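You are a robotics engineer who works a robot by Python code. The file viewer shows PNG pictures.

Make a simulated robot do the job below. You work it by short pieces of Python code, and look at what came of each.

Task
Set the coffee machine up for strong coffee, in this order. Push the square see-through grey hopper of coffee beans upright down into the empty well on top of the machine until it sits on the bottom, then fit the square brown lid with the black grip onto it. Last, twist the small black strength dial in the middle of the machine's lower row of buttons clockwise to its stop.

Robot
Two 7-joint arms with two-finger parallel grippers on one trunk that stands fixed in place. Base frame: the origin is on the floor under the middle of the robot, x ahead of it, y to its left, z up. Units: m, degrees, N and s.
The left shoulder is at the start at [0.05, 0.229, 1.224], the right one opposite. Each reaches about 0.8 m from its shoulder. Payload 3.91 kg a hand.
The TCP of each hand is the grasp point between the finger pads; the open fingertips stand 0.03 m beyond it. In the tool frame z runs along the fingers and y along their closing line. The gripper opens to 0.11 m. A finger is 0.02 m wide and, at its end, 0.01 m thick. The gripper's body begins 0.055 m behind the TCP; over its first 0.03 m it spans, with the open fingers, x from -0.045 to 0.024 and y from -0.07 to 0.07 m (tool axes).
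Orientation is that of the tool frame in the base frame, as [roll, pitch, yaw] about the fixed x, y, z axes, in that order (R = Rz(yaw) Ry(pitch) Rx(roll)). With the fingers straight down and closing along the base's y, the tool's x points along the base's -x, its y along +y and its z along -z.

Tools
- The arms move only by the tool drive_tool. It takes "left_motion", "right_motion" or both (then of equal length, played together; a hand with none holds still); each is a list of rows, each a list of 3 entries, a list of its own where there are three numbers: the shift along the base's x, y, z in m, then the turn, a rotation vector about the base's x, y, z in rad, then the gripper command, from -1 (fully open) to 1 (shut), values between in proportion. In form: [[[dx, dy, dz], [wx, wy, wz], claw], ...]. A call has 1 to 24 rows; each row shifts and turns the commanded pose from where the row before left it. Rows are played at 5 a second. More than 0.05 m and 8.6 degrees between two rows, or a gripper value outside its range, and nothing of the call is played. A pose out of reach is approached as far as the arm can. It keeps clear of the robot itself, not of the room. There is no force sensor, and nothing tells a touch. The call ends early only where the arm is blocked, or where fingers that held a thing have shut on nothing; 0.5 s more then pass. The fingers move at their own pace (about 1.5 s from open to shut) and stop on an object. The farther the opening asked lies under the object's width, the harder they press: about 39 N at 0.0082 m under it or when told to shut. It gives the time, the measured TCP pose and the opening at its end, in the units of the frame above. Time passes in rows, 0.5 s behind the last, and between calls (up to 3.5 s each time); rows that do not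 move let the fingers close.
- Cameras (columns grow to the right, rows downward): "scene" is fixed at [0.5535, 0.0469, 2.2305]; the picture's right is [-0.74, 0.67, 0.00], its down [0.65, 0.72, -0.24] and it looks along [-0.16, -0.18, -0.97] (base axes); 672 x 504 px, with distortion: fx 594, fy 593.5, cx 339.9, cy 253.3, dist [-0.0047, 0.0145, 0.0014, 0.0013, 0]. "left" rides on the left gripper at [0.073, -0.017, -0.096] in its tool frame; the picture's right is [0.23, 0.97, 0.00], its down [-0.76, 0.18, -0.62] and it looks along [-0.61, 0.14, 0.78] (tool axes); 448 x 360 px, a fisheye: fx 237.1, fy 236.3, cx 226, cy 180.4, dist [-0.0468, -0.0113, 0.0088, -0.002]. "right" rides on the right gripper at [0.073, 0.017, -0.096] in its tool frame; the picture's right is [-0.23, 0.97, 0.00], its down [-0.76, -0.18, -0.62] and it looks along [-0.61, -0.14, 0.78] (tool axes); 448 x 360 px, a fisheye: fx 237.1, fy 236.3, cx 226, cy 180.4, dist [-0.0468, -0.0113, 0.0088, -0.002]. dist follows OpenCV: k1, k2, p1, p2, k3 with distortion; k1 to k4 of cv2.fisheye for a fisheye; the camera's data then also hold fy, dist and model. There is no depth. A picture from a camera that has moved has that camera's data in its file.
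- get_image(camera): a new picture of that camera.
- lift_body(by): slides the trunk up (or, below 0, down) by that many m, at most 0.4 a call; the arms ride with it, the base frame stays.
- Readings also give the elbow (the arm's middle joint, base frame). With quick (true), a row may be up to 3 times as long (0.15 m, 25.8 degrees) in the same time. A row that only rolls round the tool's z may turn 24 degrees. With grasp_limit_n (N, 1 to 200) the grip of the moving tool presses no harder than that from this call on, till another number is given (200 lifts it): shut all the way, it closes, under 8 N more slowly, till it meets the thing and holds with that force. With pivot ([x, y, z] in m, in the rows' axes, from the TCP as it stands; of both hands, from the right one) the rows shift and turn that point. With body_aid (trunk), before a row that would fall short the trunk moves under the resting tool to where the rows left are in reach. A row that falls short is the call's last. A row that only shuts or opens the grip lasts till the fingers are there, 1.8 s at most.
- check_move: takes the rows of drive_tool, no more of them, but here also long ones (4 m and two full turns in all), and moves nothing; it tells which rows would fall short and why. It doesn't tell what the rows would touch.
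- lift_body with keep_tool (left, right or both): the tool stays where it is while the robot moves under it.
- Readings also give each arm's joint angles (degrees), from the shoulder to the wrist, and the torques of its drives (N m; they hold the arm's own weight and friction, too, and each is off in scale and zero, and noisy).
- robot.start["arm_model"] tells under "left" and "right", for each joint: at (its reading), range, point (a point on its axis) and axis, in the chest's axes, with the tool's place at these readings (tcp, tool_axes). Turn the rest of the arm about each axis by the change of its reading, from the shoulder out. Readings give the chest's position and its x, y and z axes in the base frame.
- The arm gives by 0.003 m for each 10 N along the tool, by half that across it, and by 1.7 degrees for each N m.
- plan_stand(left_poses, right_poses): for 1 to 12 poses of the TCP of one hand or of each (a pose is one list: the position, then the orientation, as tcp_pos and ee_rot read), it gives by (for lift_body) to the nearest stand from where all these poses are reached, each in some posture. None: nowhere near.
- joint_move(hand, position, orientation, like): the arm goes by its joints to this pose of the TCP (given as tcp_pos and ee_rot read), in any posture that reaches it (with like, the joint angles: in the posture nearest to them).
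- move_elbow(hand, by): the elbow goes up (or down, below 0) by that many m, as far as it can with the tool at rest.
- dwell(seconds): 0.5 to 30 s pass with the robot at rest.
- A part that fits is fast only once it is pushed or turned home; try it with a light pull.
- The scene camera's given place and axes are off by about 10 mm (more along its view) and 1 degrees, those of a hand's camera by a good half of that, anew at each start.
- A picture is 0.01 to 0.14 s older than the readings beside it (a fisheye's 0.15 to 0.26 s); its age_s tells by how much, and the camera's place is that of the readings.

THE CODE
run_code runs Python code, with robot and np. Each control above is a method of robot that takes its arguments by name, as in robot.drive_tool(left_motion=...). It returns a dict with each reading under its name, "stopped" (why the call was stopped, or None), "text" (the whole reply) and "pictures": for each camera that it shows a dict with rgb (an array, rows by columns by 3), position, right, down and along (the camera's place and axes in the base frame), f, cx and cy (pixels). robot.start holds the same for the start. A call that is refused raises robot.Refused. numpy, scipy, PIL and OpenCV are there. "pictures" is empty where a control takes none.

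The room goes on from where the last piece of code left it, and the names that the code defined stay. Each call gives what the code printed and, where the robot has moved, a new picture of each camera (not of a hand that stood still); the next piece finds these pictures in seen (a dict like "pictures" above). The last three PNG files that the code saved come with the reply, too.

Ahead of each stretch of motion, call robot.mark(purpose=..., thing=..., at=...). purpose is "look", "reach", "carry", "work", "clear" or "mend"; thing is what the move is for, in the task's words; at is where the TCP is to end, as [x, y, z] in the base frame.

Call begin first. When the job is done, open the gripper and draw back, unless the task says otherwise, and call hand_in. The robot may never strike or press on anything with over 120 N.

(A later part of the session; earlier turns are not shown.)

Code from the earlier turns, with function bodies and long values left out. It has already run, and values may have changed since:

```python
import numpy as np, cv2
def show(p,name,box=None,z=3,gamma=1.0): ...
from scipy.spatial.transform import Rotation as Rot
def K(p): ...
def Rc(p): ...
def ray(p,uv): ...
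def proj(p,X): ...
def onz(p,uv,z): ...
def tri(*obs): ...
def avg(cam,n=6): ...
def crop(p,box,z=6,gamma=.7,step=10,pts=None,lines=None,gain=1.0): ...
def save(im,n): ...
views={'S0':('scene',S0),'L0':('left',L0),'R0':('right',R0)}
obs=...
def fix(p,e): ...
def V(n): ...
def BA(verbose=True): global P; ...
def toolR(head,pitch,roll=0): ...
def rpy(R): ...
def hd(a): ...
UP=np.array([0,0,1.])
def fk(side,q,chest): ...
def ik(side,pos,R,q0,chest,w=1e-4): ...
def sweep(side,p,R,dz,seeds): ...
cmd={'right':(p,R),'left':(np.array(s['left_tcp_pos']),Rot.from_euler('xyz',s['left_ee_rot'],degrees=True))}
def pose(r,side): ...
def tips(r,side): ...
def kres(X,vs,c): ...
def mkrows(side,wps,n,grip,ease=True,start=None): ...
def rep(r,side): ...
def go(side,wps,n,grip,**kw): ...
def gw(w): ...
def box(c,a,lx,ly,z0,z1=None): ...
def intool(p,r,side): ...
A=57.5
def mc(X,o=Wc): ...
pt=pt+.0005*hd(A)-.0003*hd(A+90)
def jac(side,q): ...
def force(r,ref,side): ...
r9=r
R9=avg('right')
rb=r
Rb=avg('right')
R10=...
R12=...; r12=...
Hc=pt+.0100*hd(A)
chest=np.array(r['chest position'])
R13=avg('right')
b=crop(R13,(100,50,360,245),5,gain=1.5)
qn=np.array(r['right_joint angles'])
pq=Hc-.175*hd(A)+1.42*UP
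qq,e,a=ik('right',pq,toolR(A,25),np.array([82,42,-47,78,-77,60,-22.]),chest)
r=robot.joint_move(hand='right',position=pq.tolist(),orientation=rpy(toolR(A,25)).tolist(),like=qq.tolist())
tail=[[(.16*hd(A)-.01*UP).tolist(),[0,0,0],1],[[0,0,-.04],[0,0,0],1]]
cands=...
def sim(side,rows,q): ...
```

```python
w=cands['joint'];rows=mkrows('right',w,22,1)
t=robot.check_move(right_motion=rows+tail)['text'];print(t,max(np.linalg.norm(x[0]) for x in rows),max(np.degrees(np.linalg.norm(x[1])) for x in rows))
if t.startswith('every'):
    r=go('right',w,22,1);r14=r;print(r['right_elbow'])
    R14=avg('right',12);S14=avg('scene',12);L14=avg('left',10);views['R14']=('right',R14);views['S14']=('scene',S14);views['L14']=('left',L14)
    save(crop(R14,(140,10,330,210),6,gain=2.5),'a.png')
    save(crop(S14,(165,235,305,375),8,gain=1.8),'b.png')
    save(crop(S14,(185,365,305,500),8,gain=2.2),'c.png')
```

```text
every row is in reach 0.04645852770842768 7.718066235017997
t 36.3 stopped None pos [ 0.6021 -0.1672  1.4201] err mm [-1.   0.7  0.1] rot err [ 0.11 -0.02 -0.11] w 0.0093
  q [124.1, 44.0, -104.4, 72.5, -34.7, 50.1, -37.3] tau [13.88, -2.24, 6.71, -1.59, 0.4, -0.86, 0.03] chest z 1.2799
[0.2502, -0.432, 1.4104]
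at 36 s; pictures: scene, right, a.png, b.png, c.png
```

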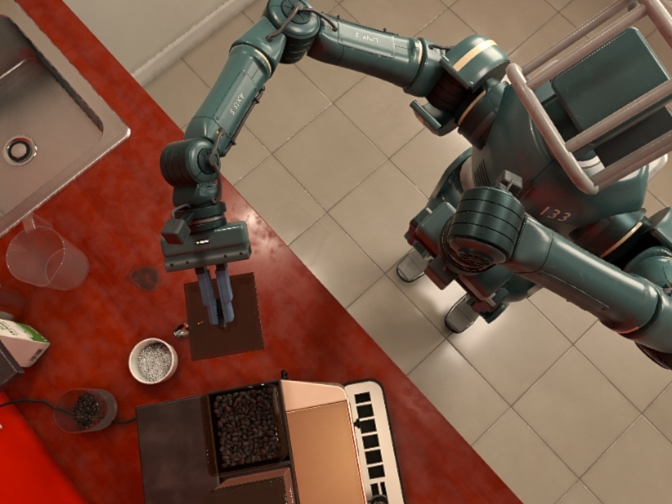

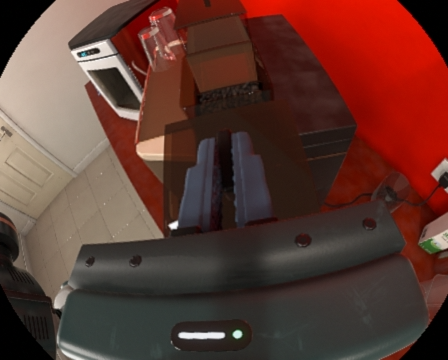

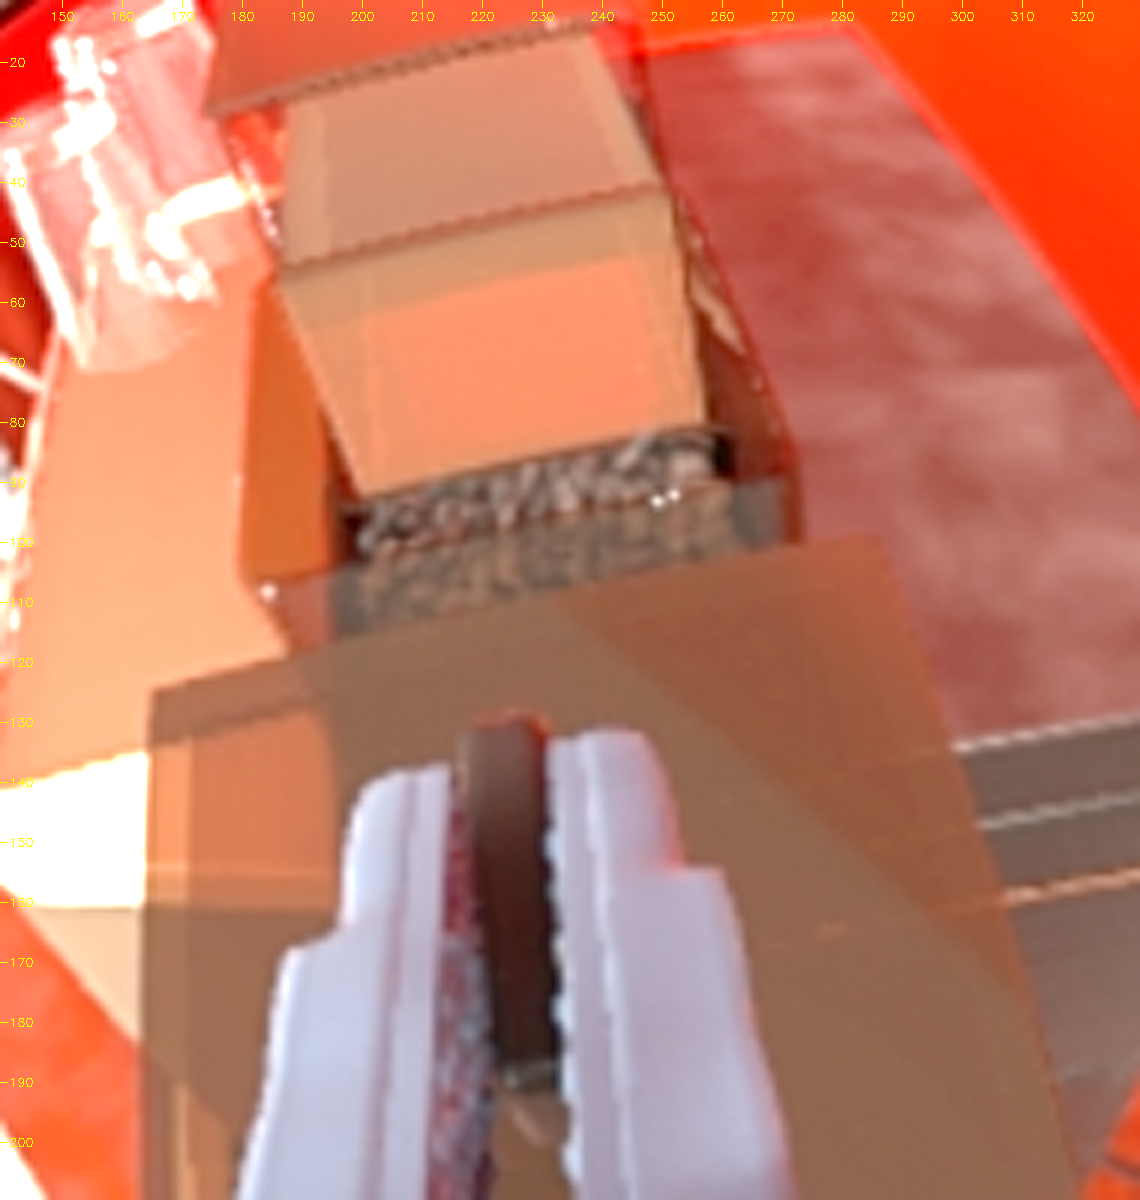

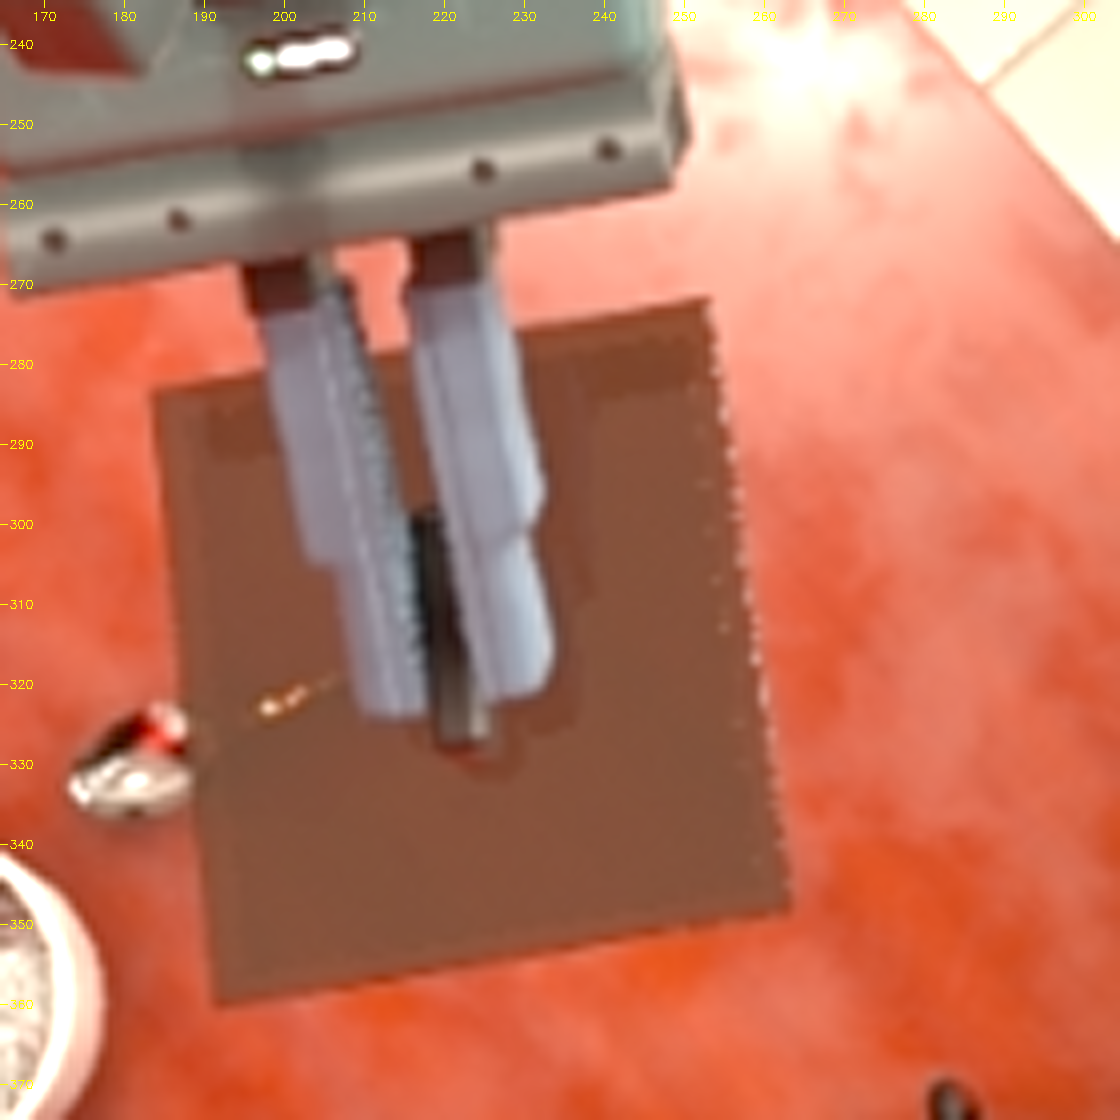

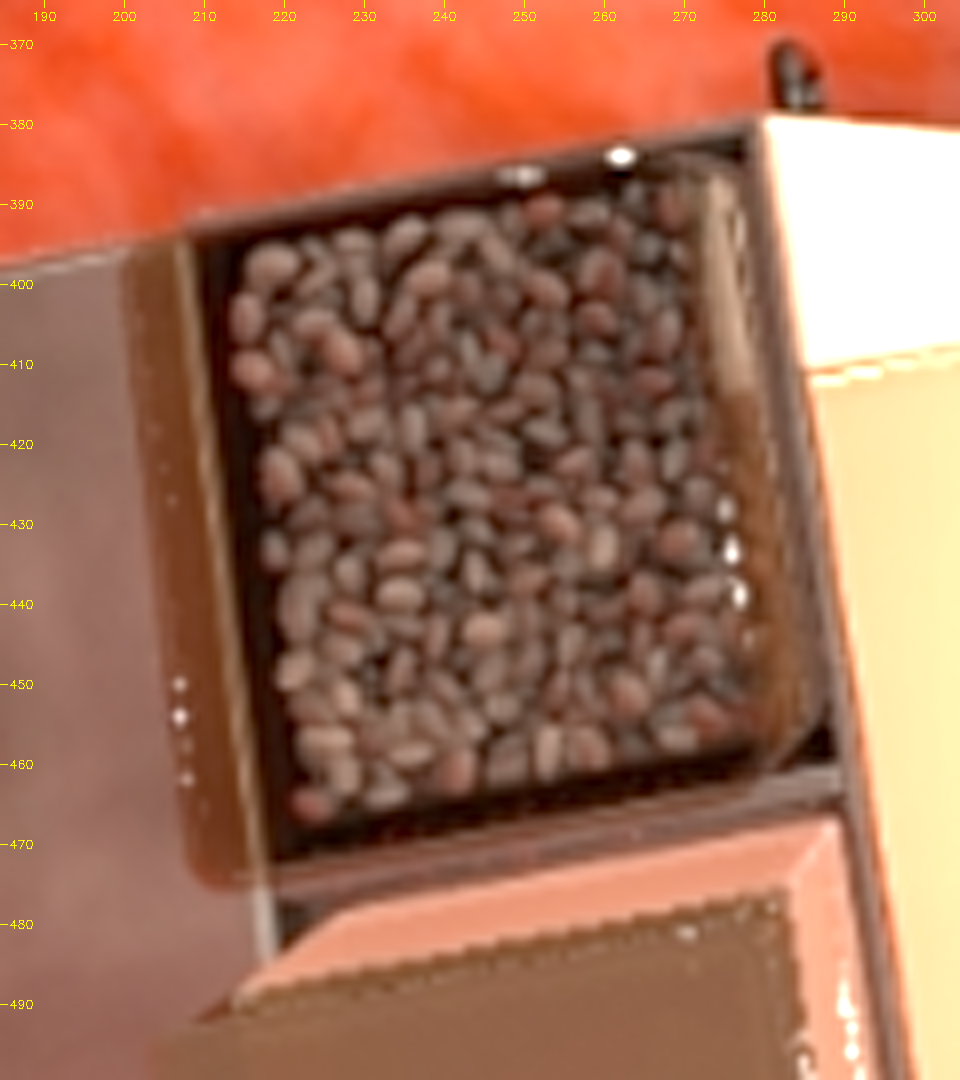

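```python
views['tS14']=('scene',intool(S14,r14,'right'))
for k,uv in zip(['sc1','sc2','sc3','sc4'],[(240.4,253.1),(224.8,255.7),(186.7,262),(171.2,264.4)]): obs[k]['tS14']=uv
obs['hl_fl']={'R14':(165,124.7),'S14':(263.5,348.3)};obs['hl_fr']={'R14':(286,98.5),'S14':(191,360.7)}
BA(False)
p14=(pq+pose(r14,'right')[0])/2*[1,1,0]
for k in['hl_fl','hl_fr']: print(k,mc(P[k],p14),{v:np.round(proj(V(v),P[k])-uv,1).tolist() for v,uv in obs[k].items()})
print(intool(R14,r14,'right')['position'],intool(Rb,rb,'right')['position'],intool(R9,r9,'right')['position'])
for z in(1.394,):
    a=mc(onz(V('S14'),[(183.2,283.3),(253,271.4),(263.5,348.3),(191,360.7)],z),p14);print('lid S',a,a.mean(0))
    print('lid R',mc(onz(V('R14'),[(165,124.7),(286,98.5),(163,230),(320,210)],z),p14))
print('plug R',mc(onz(V('R14'),[(171,132),(280,108)],1.391),p14))
print('rim S',mc(onz(V('S14'),[(199.7,400),(207,467),(275.8,428),(277.8,440),(213,475.3),(275,464.3),(250,385.7),(262,383.5)],1.363),Hc))
print('rim R14',mc(onz(V('R14'),[(181.3,60),(179.3,103),(256.5,50),(270,79),(192,53.3),(245,40.5),(190,107.5),(252,92.5)],1.363),Hc))
print('rim Rb',mc(onz(V('Rb'),[(169,67),(157,96),(266,49),(283,71),(190,55),(245,42.5),(175,100),(244,84.3)],1.363),Hc))
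print('rim R9',mc(onz(V('R9'),[(132,125),(110,184),(310,104),(335,140),(220,76),(260,68.5),(180,226),(300,205)],1.363),Hc))
```

```text
hl_fl [[  72.6   52.  1394.2]] {'R14': [0.0, -0.0], 'S14': [0.1, -0.1]}
hl_fr [[  72.5  -48.9 1395. ]] {'R14': [0.2, -0.1], 'S14': [0.4, -0.0]}
[ 0.0725  0.0159 -0.0942] [ 0.0728  0.0163 -0.0964] [ 0.0735  0.018  -0.096 ]
lid S [[ -38.1  -48.4 1394. ]
 [ -38.2   52.4 1394. ]
 [  72.6   51.8 1394. ]
 [  72.3  -49.7 1394. ]] [  17.15     1.525 1394.   ]
lid R [[  72.7   52.1 1394. ]
 [  73.4  -49.  1394. ]
 [ -16.4   51.9 1394. ]
 [ -20.4  -47.8 1394. ]]
plug R [[  65.6   47.6 1391. ]
 [  66.8  -42.2 1391. ]]
rim S [[ -49.   -50.5 1363. ]
 [  41.9  -51.  1363. ]
 [   6.9   50.2 1363. ]
 [  23.3   50.6 1363. ]
 [  54.   -44.1 1363. ]
 [  54.3   42.1 1363. ]
 [ -56.5   22.5 1363. ]
 [ -56.6   39.7 1363. ]]
rim R14 [[  43.    52.7 1363. ]
 [ -45.5   52.4 1363. ]
 [  25.7  -46.3 1363. ]
 [ -38.   -48.2 1363. ]
 [  53.3   37.6 1363. ]
 [  56.5  -36.7 1363. ]
 [ -57.    40.2 1363. ]
 [ -54.8  -25.3 1363. ]]
rim Rb [[  31.1   50.8 1363. ]
 [ -38.2   49.8 1363. ]
 [  18.8  -50.1 1363. ]
 [ -43.1  -50.8 1363. ]
 [  54.9   29.6 1363. ]
 [  56.7  -33.7 1363. ]
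 [ -55.4   31.7 1363. ]
 [ -55.8  -19.2 1363. ]]
rim R9 [[  16.6   49.7 1363. ]
 [ -30.2   49.3 1363. ]
 [  -1.1  -49.  1363. ]
 [ -29.8  -50.3 1363. ]
 [  53.1   -5.5 1363. ]
 [  53.1  -32.9 1363. ]
 [ -57.1   11.6 1363. ]
 [ -56.6  -27.9 1363. ]]
at 36 s; pictures: none, as the robot has not moved
```

```python
pk=Hc-.0181*hd(A)-.0002*hd(A+90)
wps=[(pk-.008*hd(A)+1.413*UP,toolR(A,25)),(pk+1.402*UP,toolR(A,25),2.5)]
t=robot.check_move(right_motion=mkrows('right',wps,10,1))['text'];print(t)
if t.startswith('every'):
    r=go('right',wps,10,1);r15=r
    R15=avg('right',12);S15=avg('scene',12);views['R15']=('right',R15);views['S15']=('scene',S15)
    save(crop(R15,(140,70,340,245),6,gain=3),'a.png')
    save(crop(S15,(185,365,305,500),8,gain=2.5),'b.png')
```

```text
every row is in reach
t 38.6 stopped None pos [ 0.6873 -0.0358  1.4022] err mm [-0.3 -0.2  0.2] rot err [ 0.08 -0.05 -0.2 ] w 0.0093
  q [114.7, 15.4, -102.0, 41.9, -32.2, 49.5, -41.1] tau [17.0, 0.07, 5.2, -1.91, 0.5, -0.75, -0.01] chest z 1.2791
at 39 s; pictures: scene, right, a.png, b.png
```

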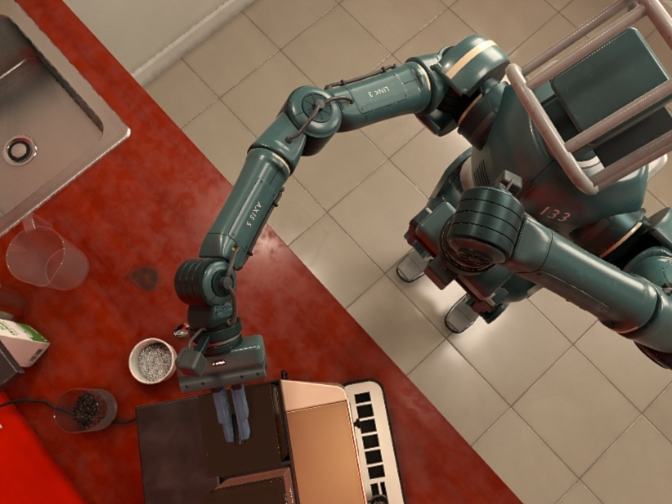

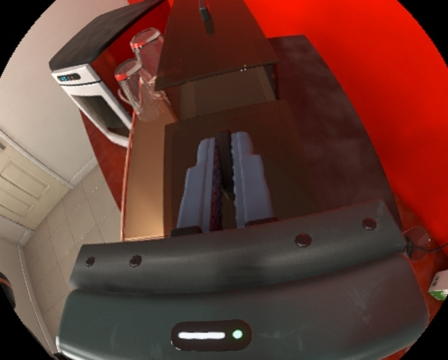

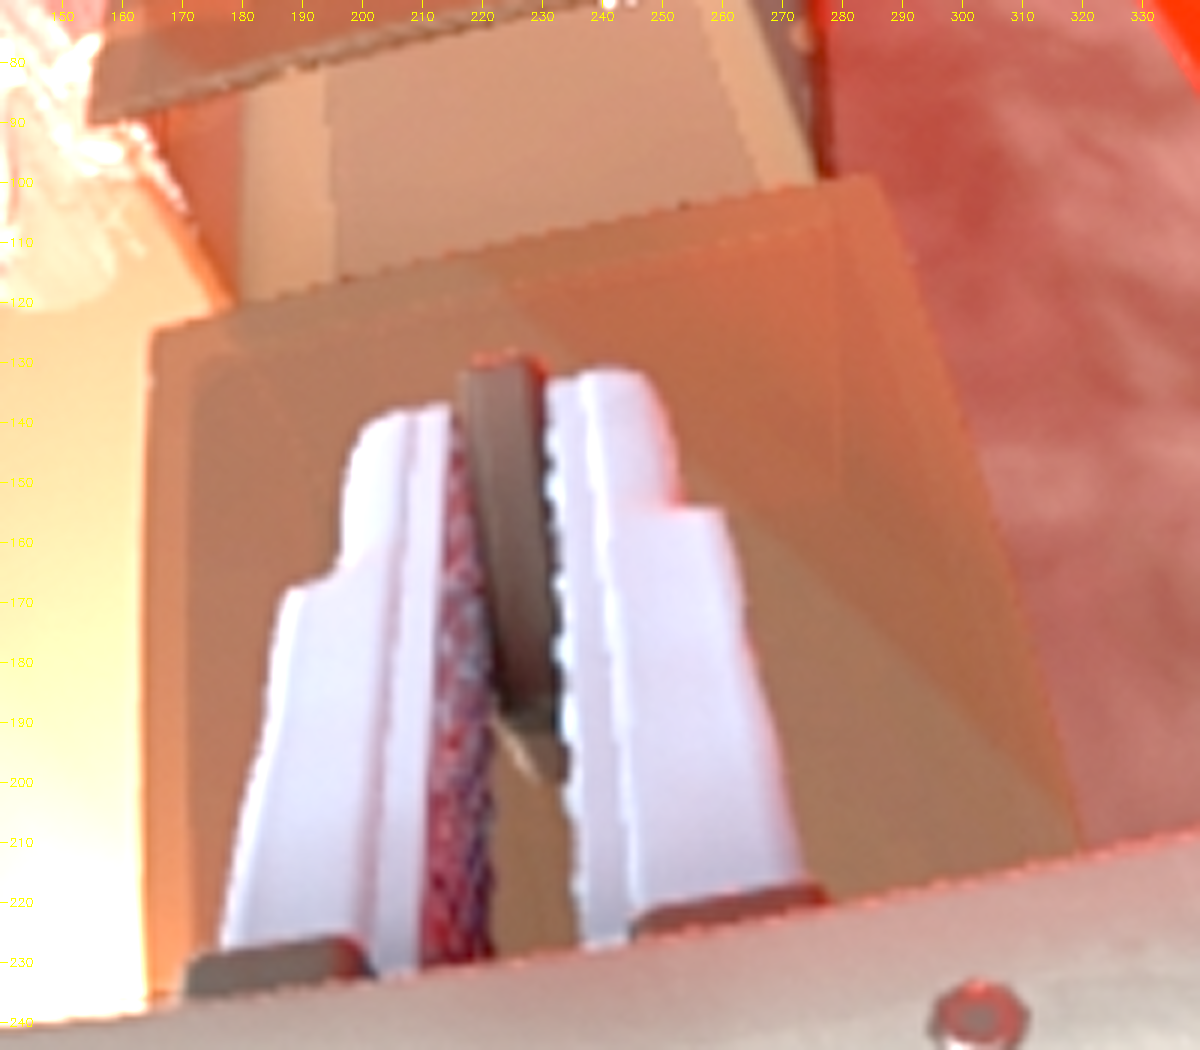

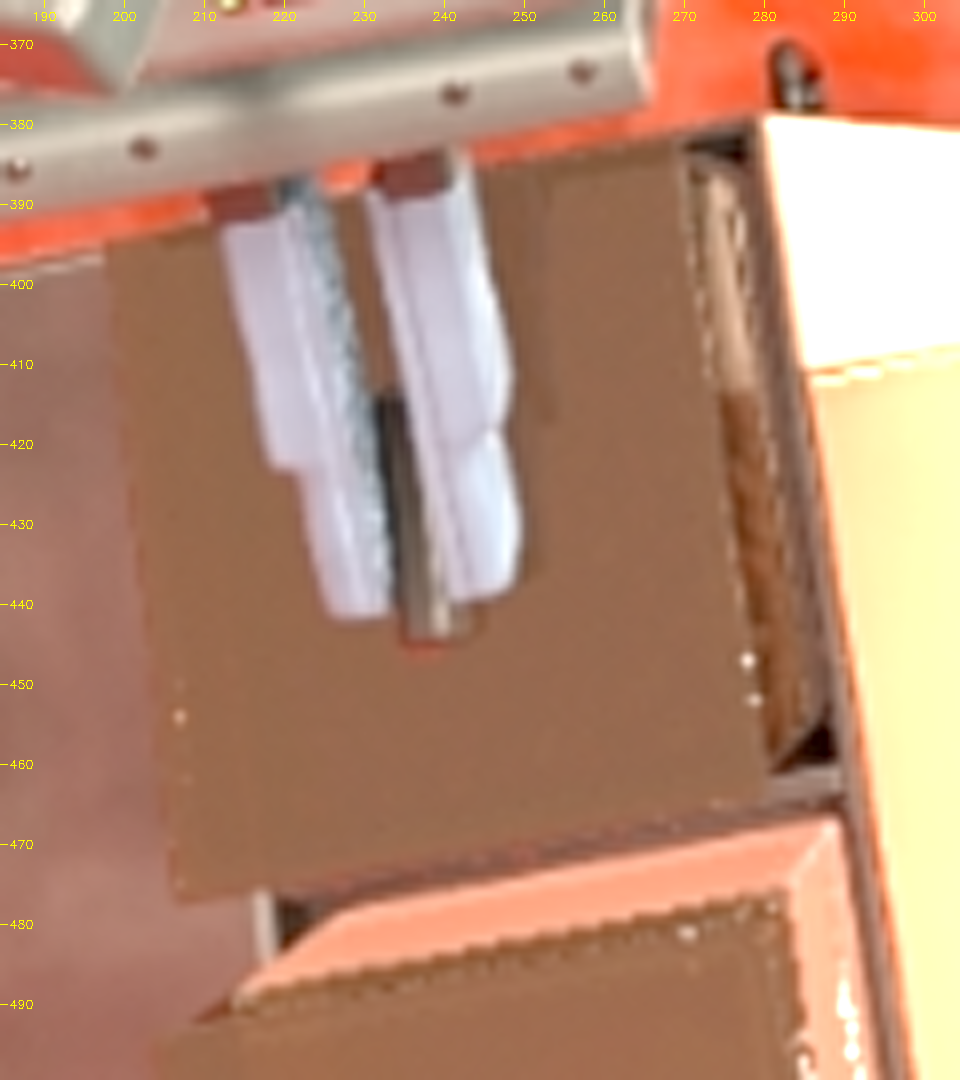

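```python
a=mc(onz(V('S15'),[(197.3,395),(269.8,382),(280.8,464.7),(206,477.8)],1.376),Hc);print(a,a.mean(0))
off=np.array([-1.2,-.2])-a.mean(0)[:2];print(off)
if np.abs(off).max()<2:
    pk=pk+off[0]*1e-3*hd(A)+off[1]*1e-3*hd(A+90)
    robot.mark(purpose='work',thing='brown lid with the black grip',at=(pk+1.39*UP).tolist())
    ref=r15
    r=go('right',[(pk+1.393*UP,toolR(A,25))],3,1);print(force(r,ref,'right'))
    r=go('right',[(pk+1.386*UP,toolR(A,25))],3,1);print(force(r,ref,'right'));r16=r
    R16=avg('right',8);S16=avg('scene',8)
    save(crop(R16,(140,70,340,245),6,gain=3),'a.png')
    save(crop(S16,(185,365,305,500),8,gain=2.5),'b.png')
```

```text
[[ -55.9  -50.  1376. ]
 [ -56.3   52.5 1376. ]
 [  55.    51.4 1376. ]
 [  54.5  -51.  1376. ]] [  -0.675    0.725 1376.   ]
[-0.525 -0.925]
t 39.5 stopped None pos [ 0.6883 -0.0375  1.394 ] err mm [ 0.2 -0.9  1. ] rot err [ 0.13  0.02 -0.22] w 0.0093
  q [114.1, 16.2, -102.1, 43.4, -32.4, 48.4, -41.1] tau [15.3, -0.53, 4.48, -1.71, 0.33, -0.38, -0.08] chest z 1.2792
[-0.99 -0.31  2.21  0.03 -0.06 -0.21]
t 40.3 stopped None pos [ 0.6875 -0.0382  1.3937] err mm [-0.6 -1.6  7.7] rot err [ 0.06 -0.09 -0.09] w 0.0093
  q [114.1, 16.4, -102.1, 43.8, -32.6, 48.2, -41.1] tau [8.14, -1.3, 0.18, 1.4, -0.33, 1.13, 0.03] chest z 1.2794
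[ 2.4  -0.55 15.06 -0.31  0.2   0.12]
at 40 s; pictures: scene, right, a.png, b.png
```

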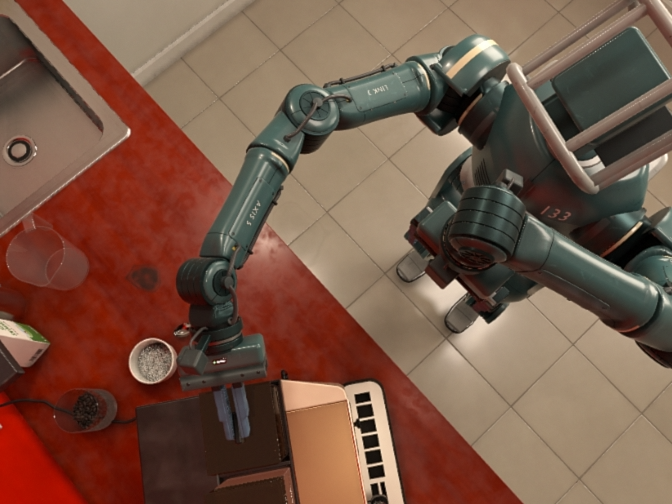

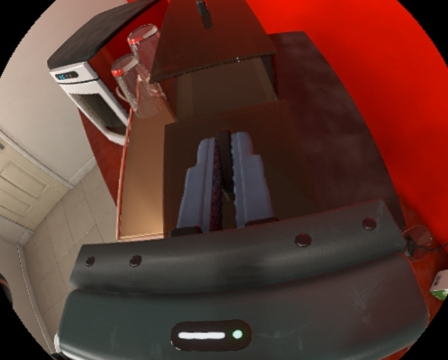

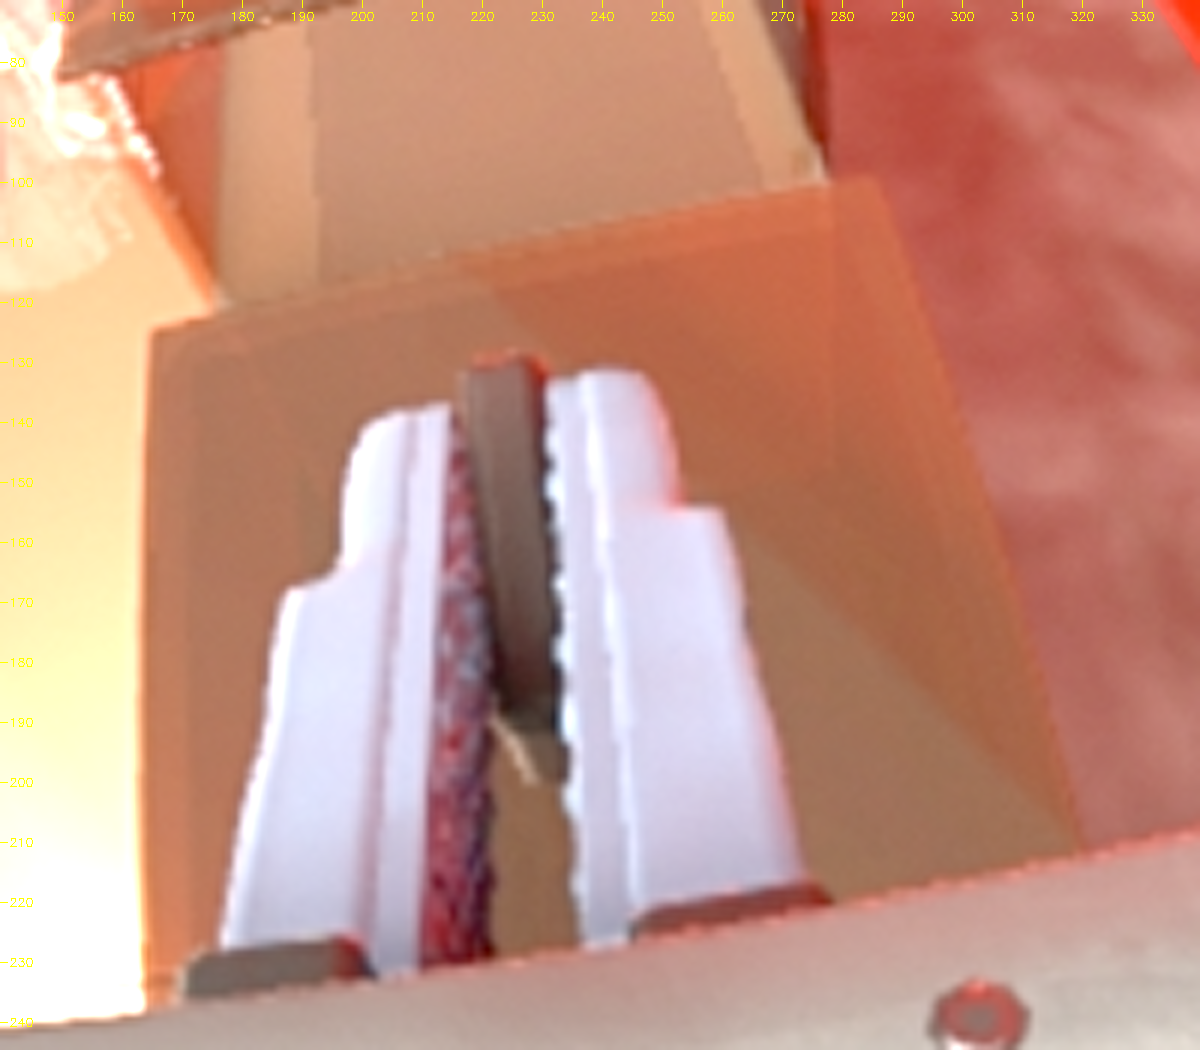

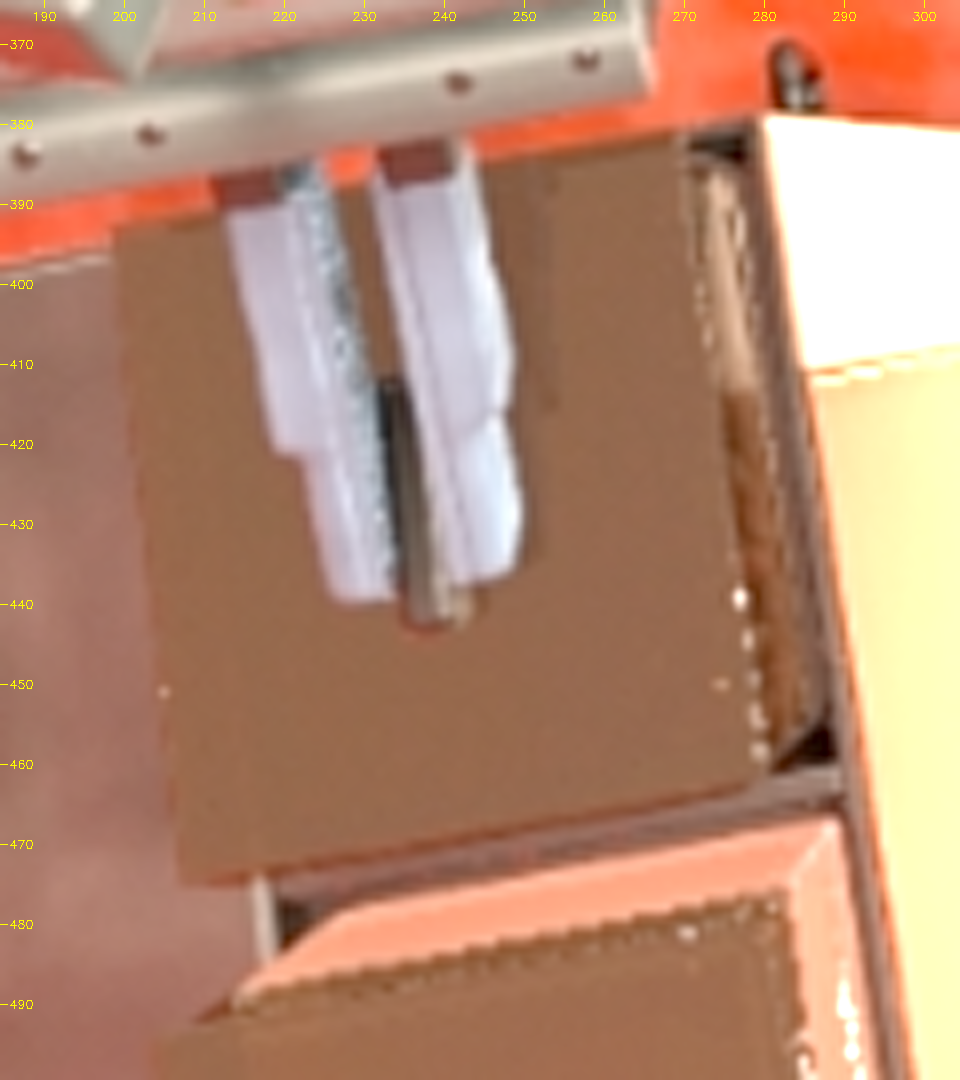

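```python
a=mc(onz(V('S15'),[(198.3,393.3),(270,380.7),(280.7,462.3),(206.8,475.5)],1.368),Hc);print(a,a.mean(0))
R16=avg('right',30);views['R16']=('right',R16)
def hp(p,s=4,k=22):
    q=dict(p);g=p['rgb'].astype(np.float32);g=np.log(g.mean(2)+3);d=g-cv2.medianBlur(((g-2)*70).clip(0,255).astype(np.uint8),15)/70.-2
    q['rgb']=np.dstack([np.clip(128+d*k*60,0,255)]*3);return q
save(crop(hp(R16),(140,80,340,245),7,gamma=1),'a.png')
q=dict(R16);q['rgb']=np.clip((R16['rgb']-[25,12,5])*[7,12,14],0,255)
save(crop(q,(140,80,340,245),7,gamma=1),'b.png')
q=dict(R10);save(crop(q,(170,180,315,230),10,gain=3,gamma=1),'c.png')
print(proj(V('R16'),[Hc+.054*hd(A)+y*hd(A+90)+1.3635*UP for y in(.04,0,-.04)]+[Hc+x*hd(A)+y*hd(A+90)+1.3635*UP for y in(.0505,-.0505) for x in(.03,-.02)]))
```

```text
[[ -58.3  -50.2 1368. ]
 [ -58.3   52.1 1368. ]
 [  52.6   50.8 1368. ]
 [  52.4  -51.4 1368. ]] [  -2.9      0.325 1368.   ]
[[177.5506 123.7917]
 [223.7143 113.134 ]
 [271.6751 104.2164]
 [165.0222 149.4647]
 [163.9519 208.3713]
 [291.8852 124.15  ]
 [310.0563 182.9014]]
at 40 s; pictures: a.png, b.png, c.png
```

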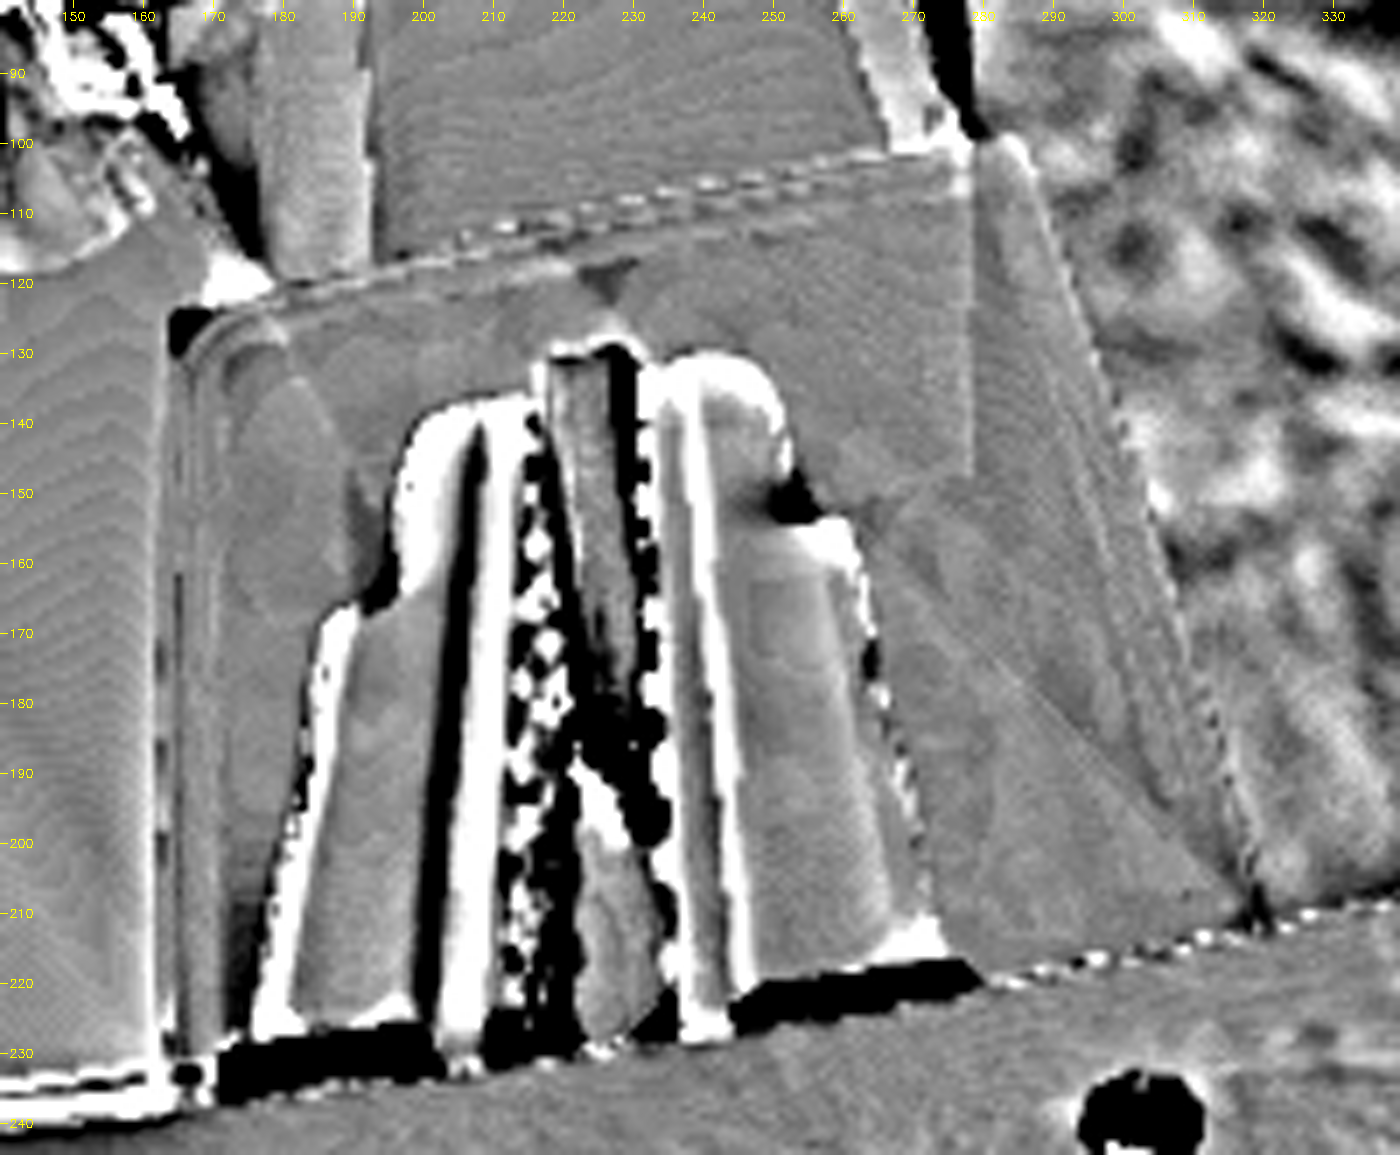

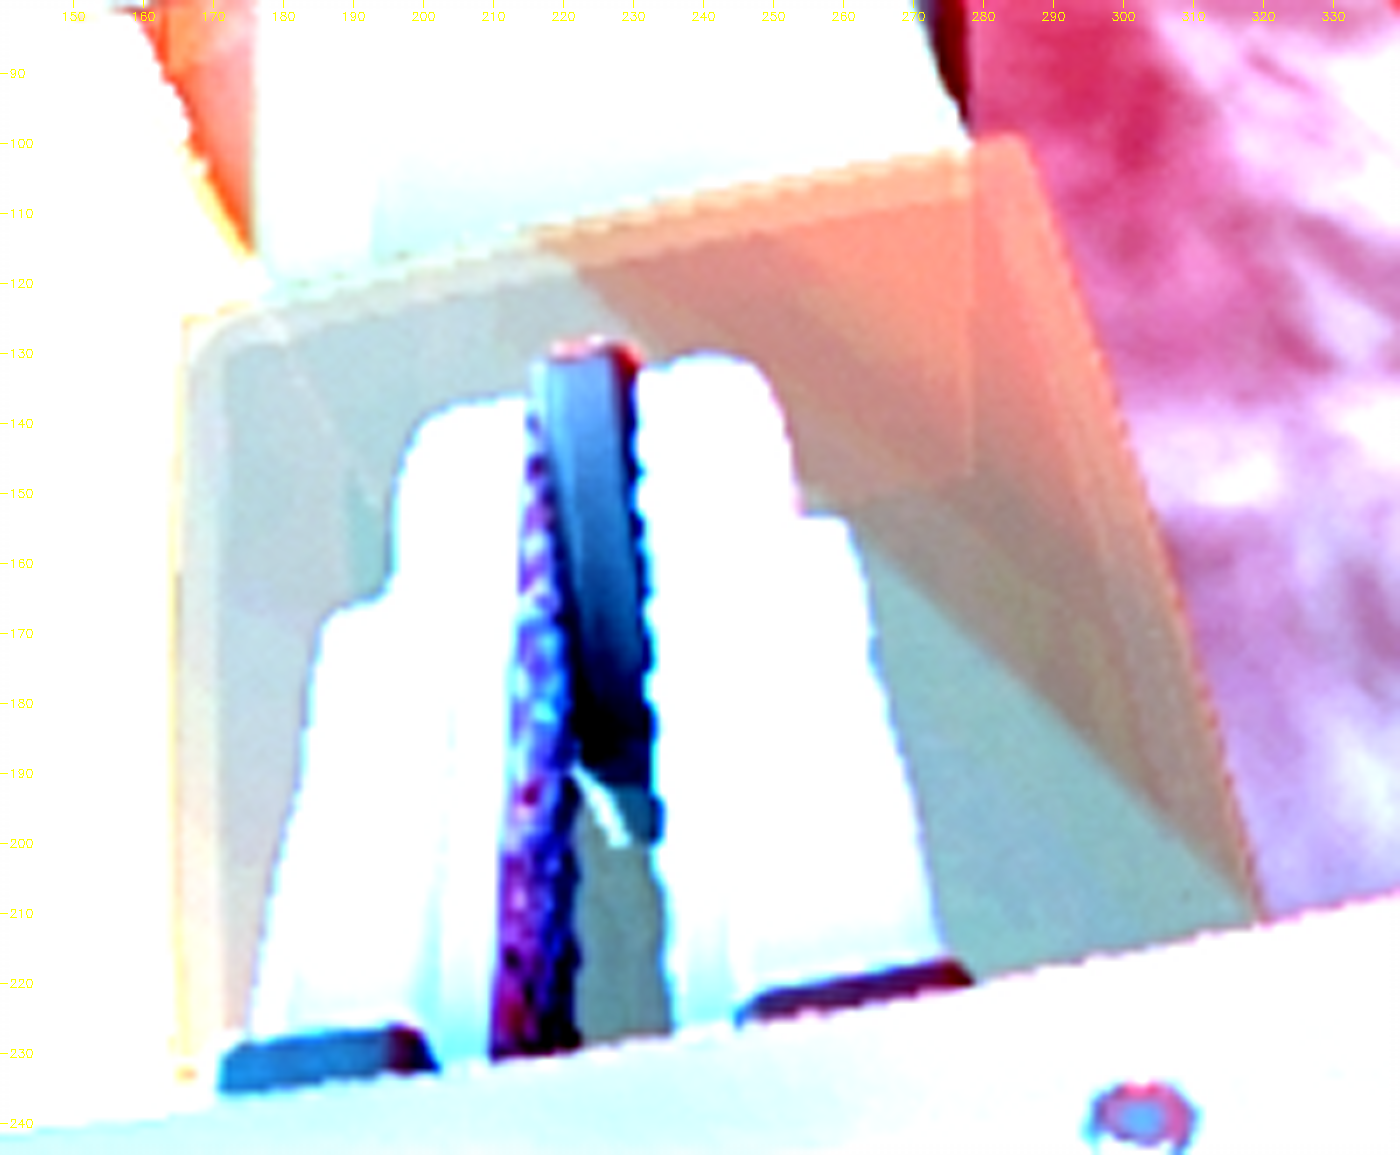

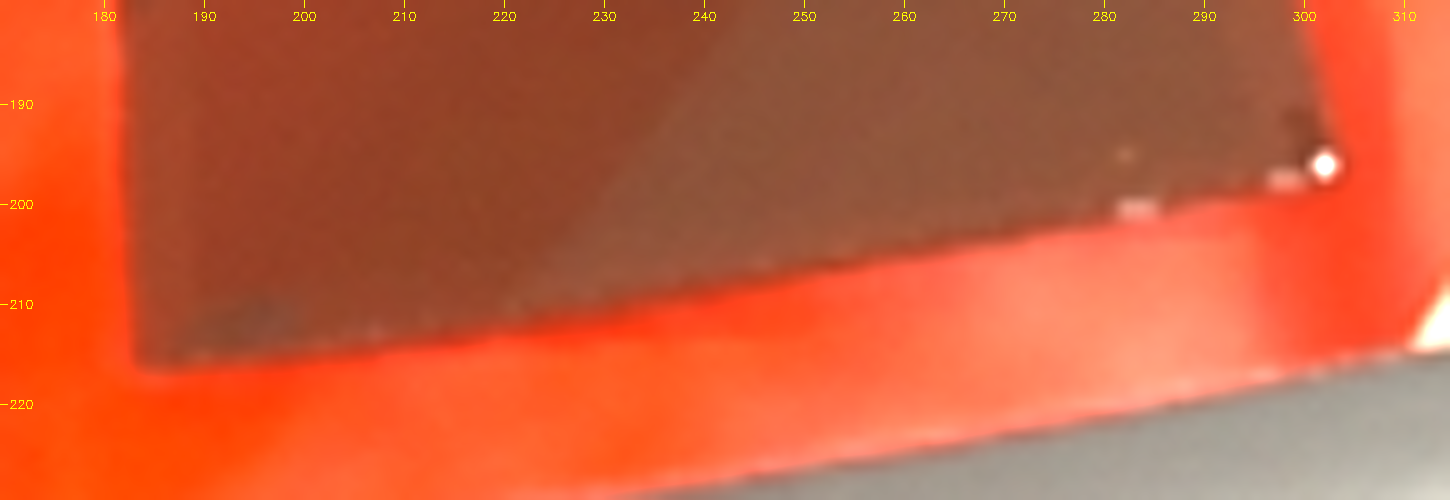

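```python
pk2=pk+.003*hd(A)
r=go('right',[(pk2+1.376*UP,toolR(A,25))],4,1);print(force(r,ref,'right'));r17=r
R17=avg('right',8);S17=avg('scene',8)
a=crop(R16,(140,50,340,245),6,gain=3);b=crop(R17,(140,50,340,245),6,gain=3)
save(np.dstack([a[...,1],b[...,1],b[...,1]]),'a.png')
save(crop(S17,(185,365,305,500),8,gain=2.5),'b.png')
```

```text
t 41.4 stopped None pos [ 0.6886 -0.0354  1.3931] err mm [-1.1 -1.4 17.1] rot err [ 0.5  -0.9  -0.19] w 0.0093
  q [113.6, 16.7, -101.7, 44.4, -32.7, 47.0, -41.6] tau [-0.43, -2.78, -3.81, 4.1, -1.22, 3.15, 0.12] chest z 1.2795
[ 4.68 -0.89 28.23 -0.39  0.16  0.14]
at 41 s; pictures: scene, a.png, b.png
```

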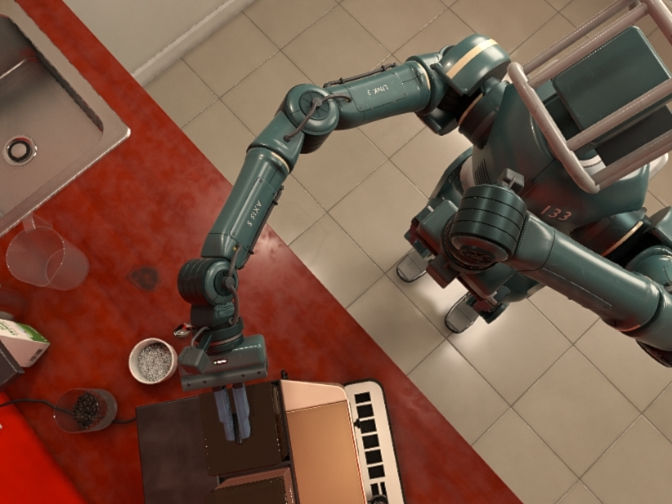

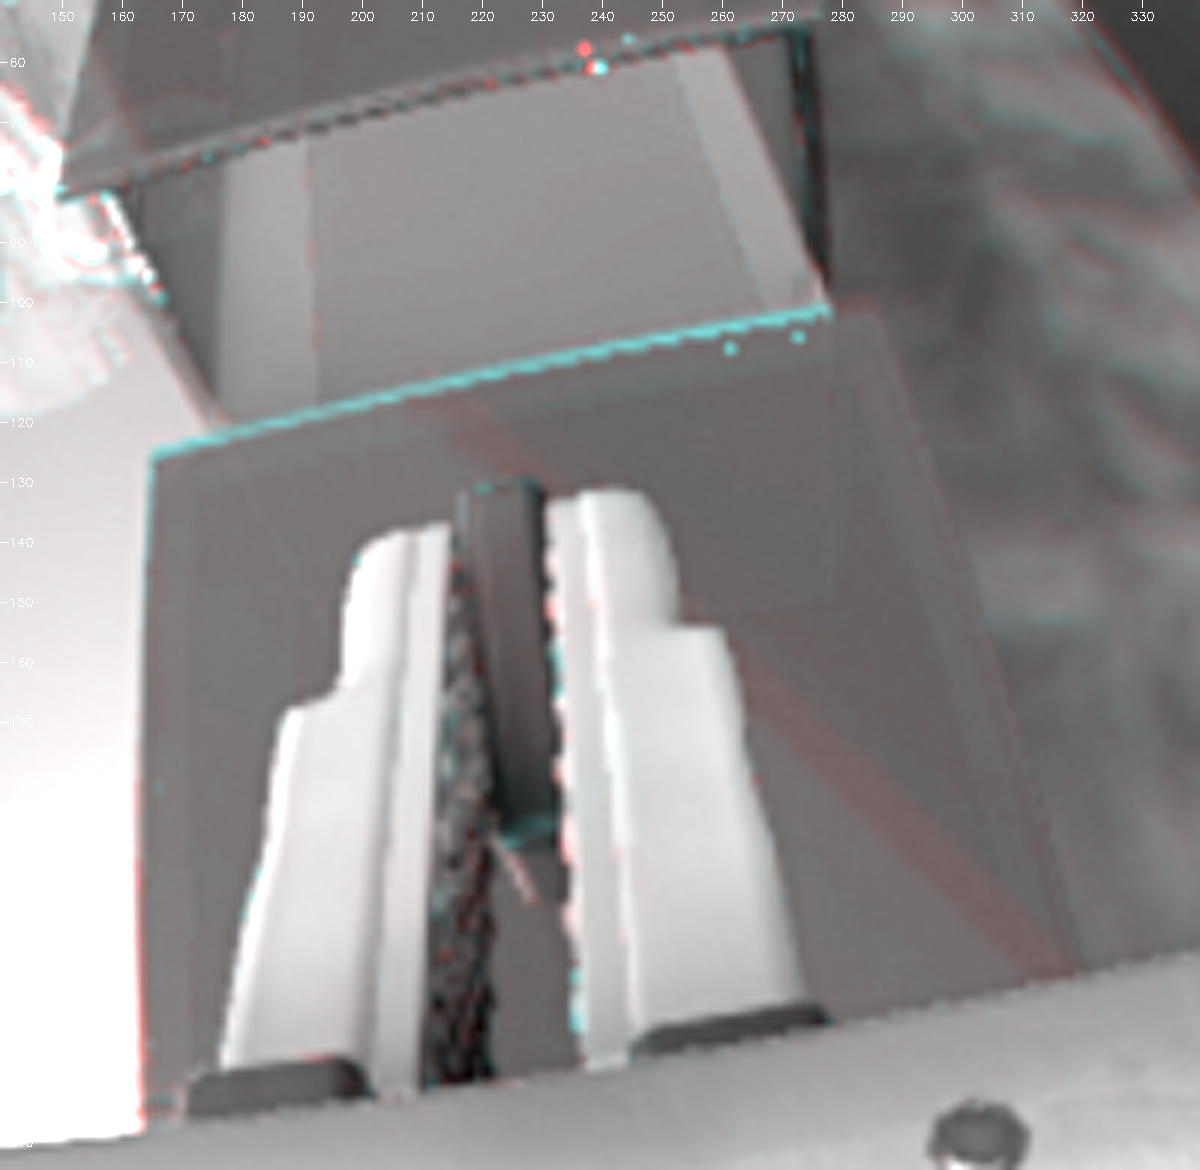

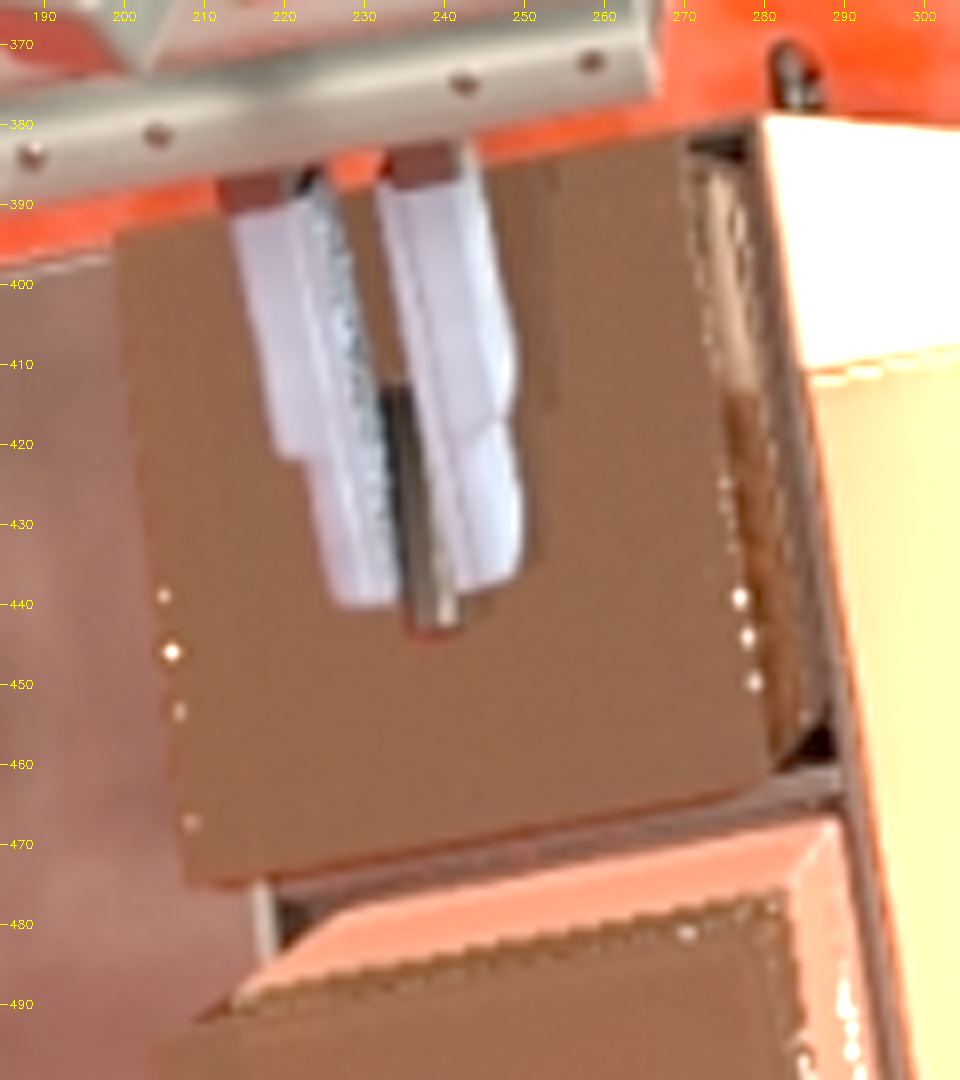

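```python
pk3=pk+.001*hd(A)
r=go('right',[(pk3+1.3975*UP,toolR(A,23.8))],4,1);print(force(r,ref,'right'));r18=r
R18=avg('right',20);S18=avg('scene',8)
a=crop(R17,(140,50,340,245),6,gain=3);b=crop(R18,(140,50,340,245),6,gain=3)
save(np.dstack([a[...,1],b[...,1],b[...,1]]),'a.png')
save(crop(S18,(185,365,305,500),8,gain=2.5),'b.png')
q=dict(R18);q['rgb']=np.clip((R18['rgb']-[25,12,5])*[6,9,10],0,255)
save(crop(q,(140,80,340,245),7,gamma=1),'c.png')
g=robot.get_image(camera='right');print(g.keys())
```

```text
t 42.6 stopped None pos [ 0.6875 -0.0346  1.3976] err mm [-1.1  1.1  0.1] rot err [ 0.19 -0.07 -0.11] w 0.0093
  q [113.9, 16.7, -101.2, 44.5, -32.9, 47.1, -40.9] tau [16.62, 0.4, 5.52, -1.31, 0.48, -0.79, -0.04] chest z 1.2783
[ 1.58  0.1   0.86 -0.17  0.24  0.14]
dict_keys(['stopped', 'text', 'taken', 'pictures'])
at 43 s; pictures: scene, right, a.png, b.png, c.png
```

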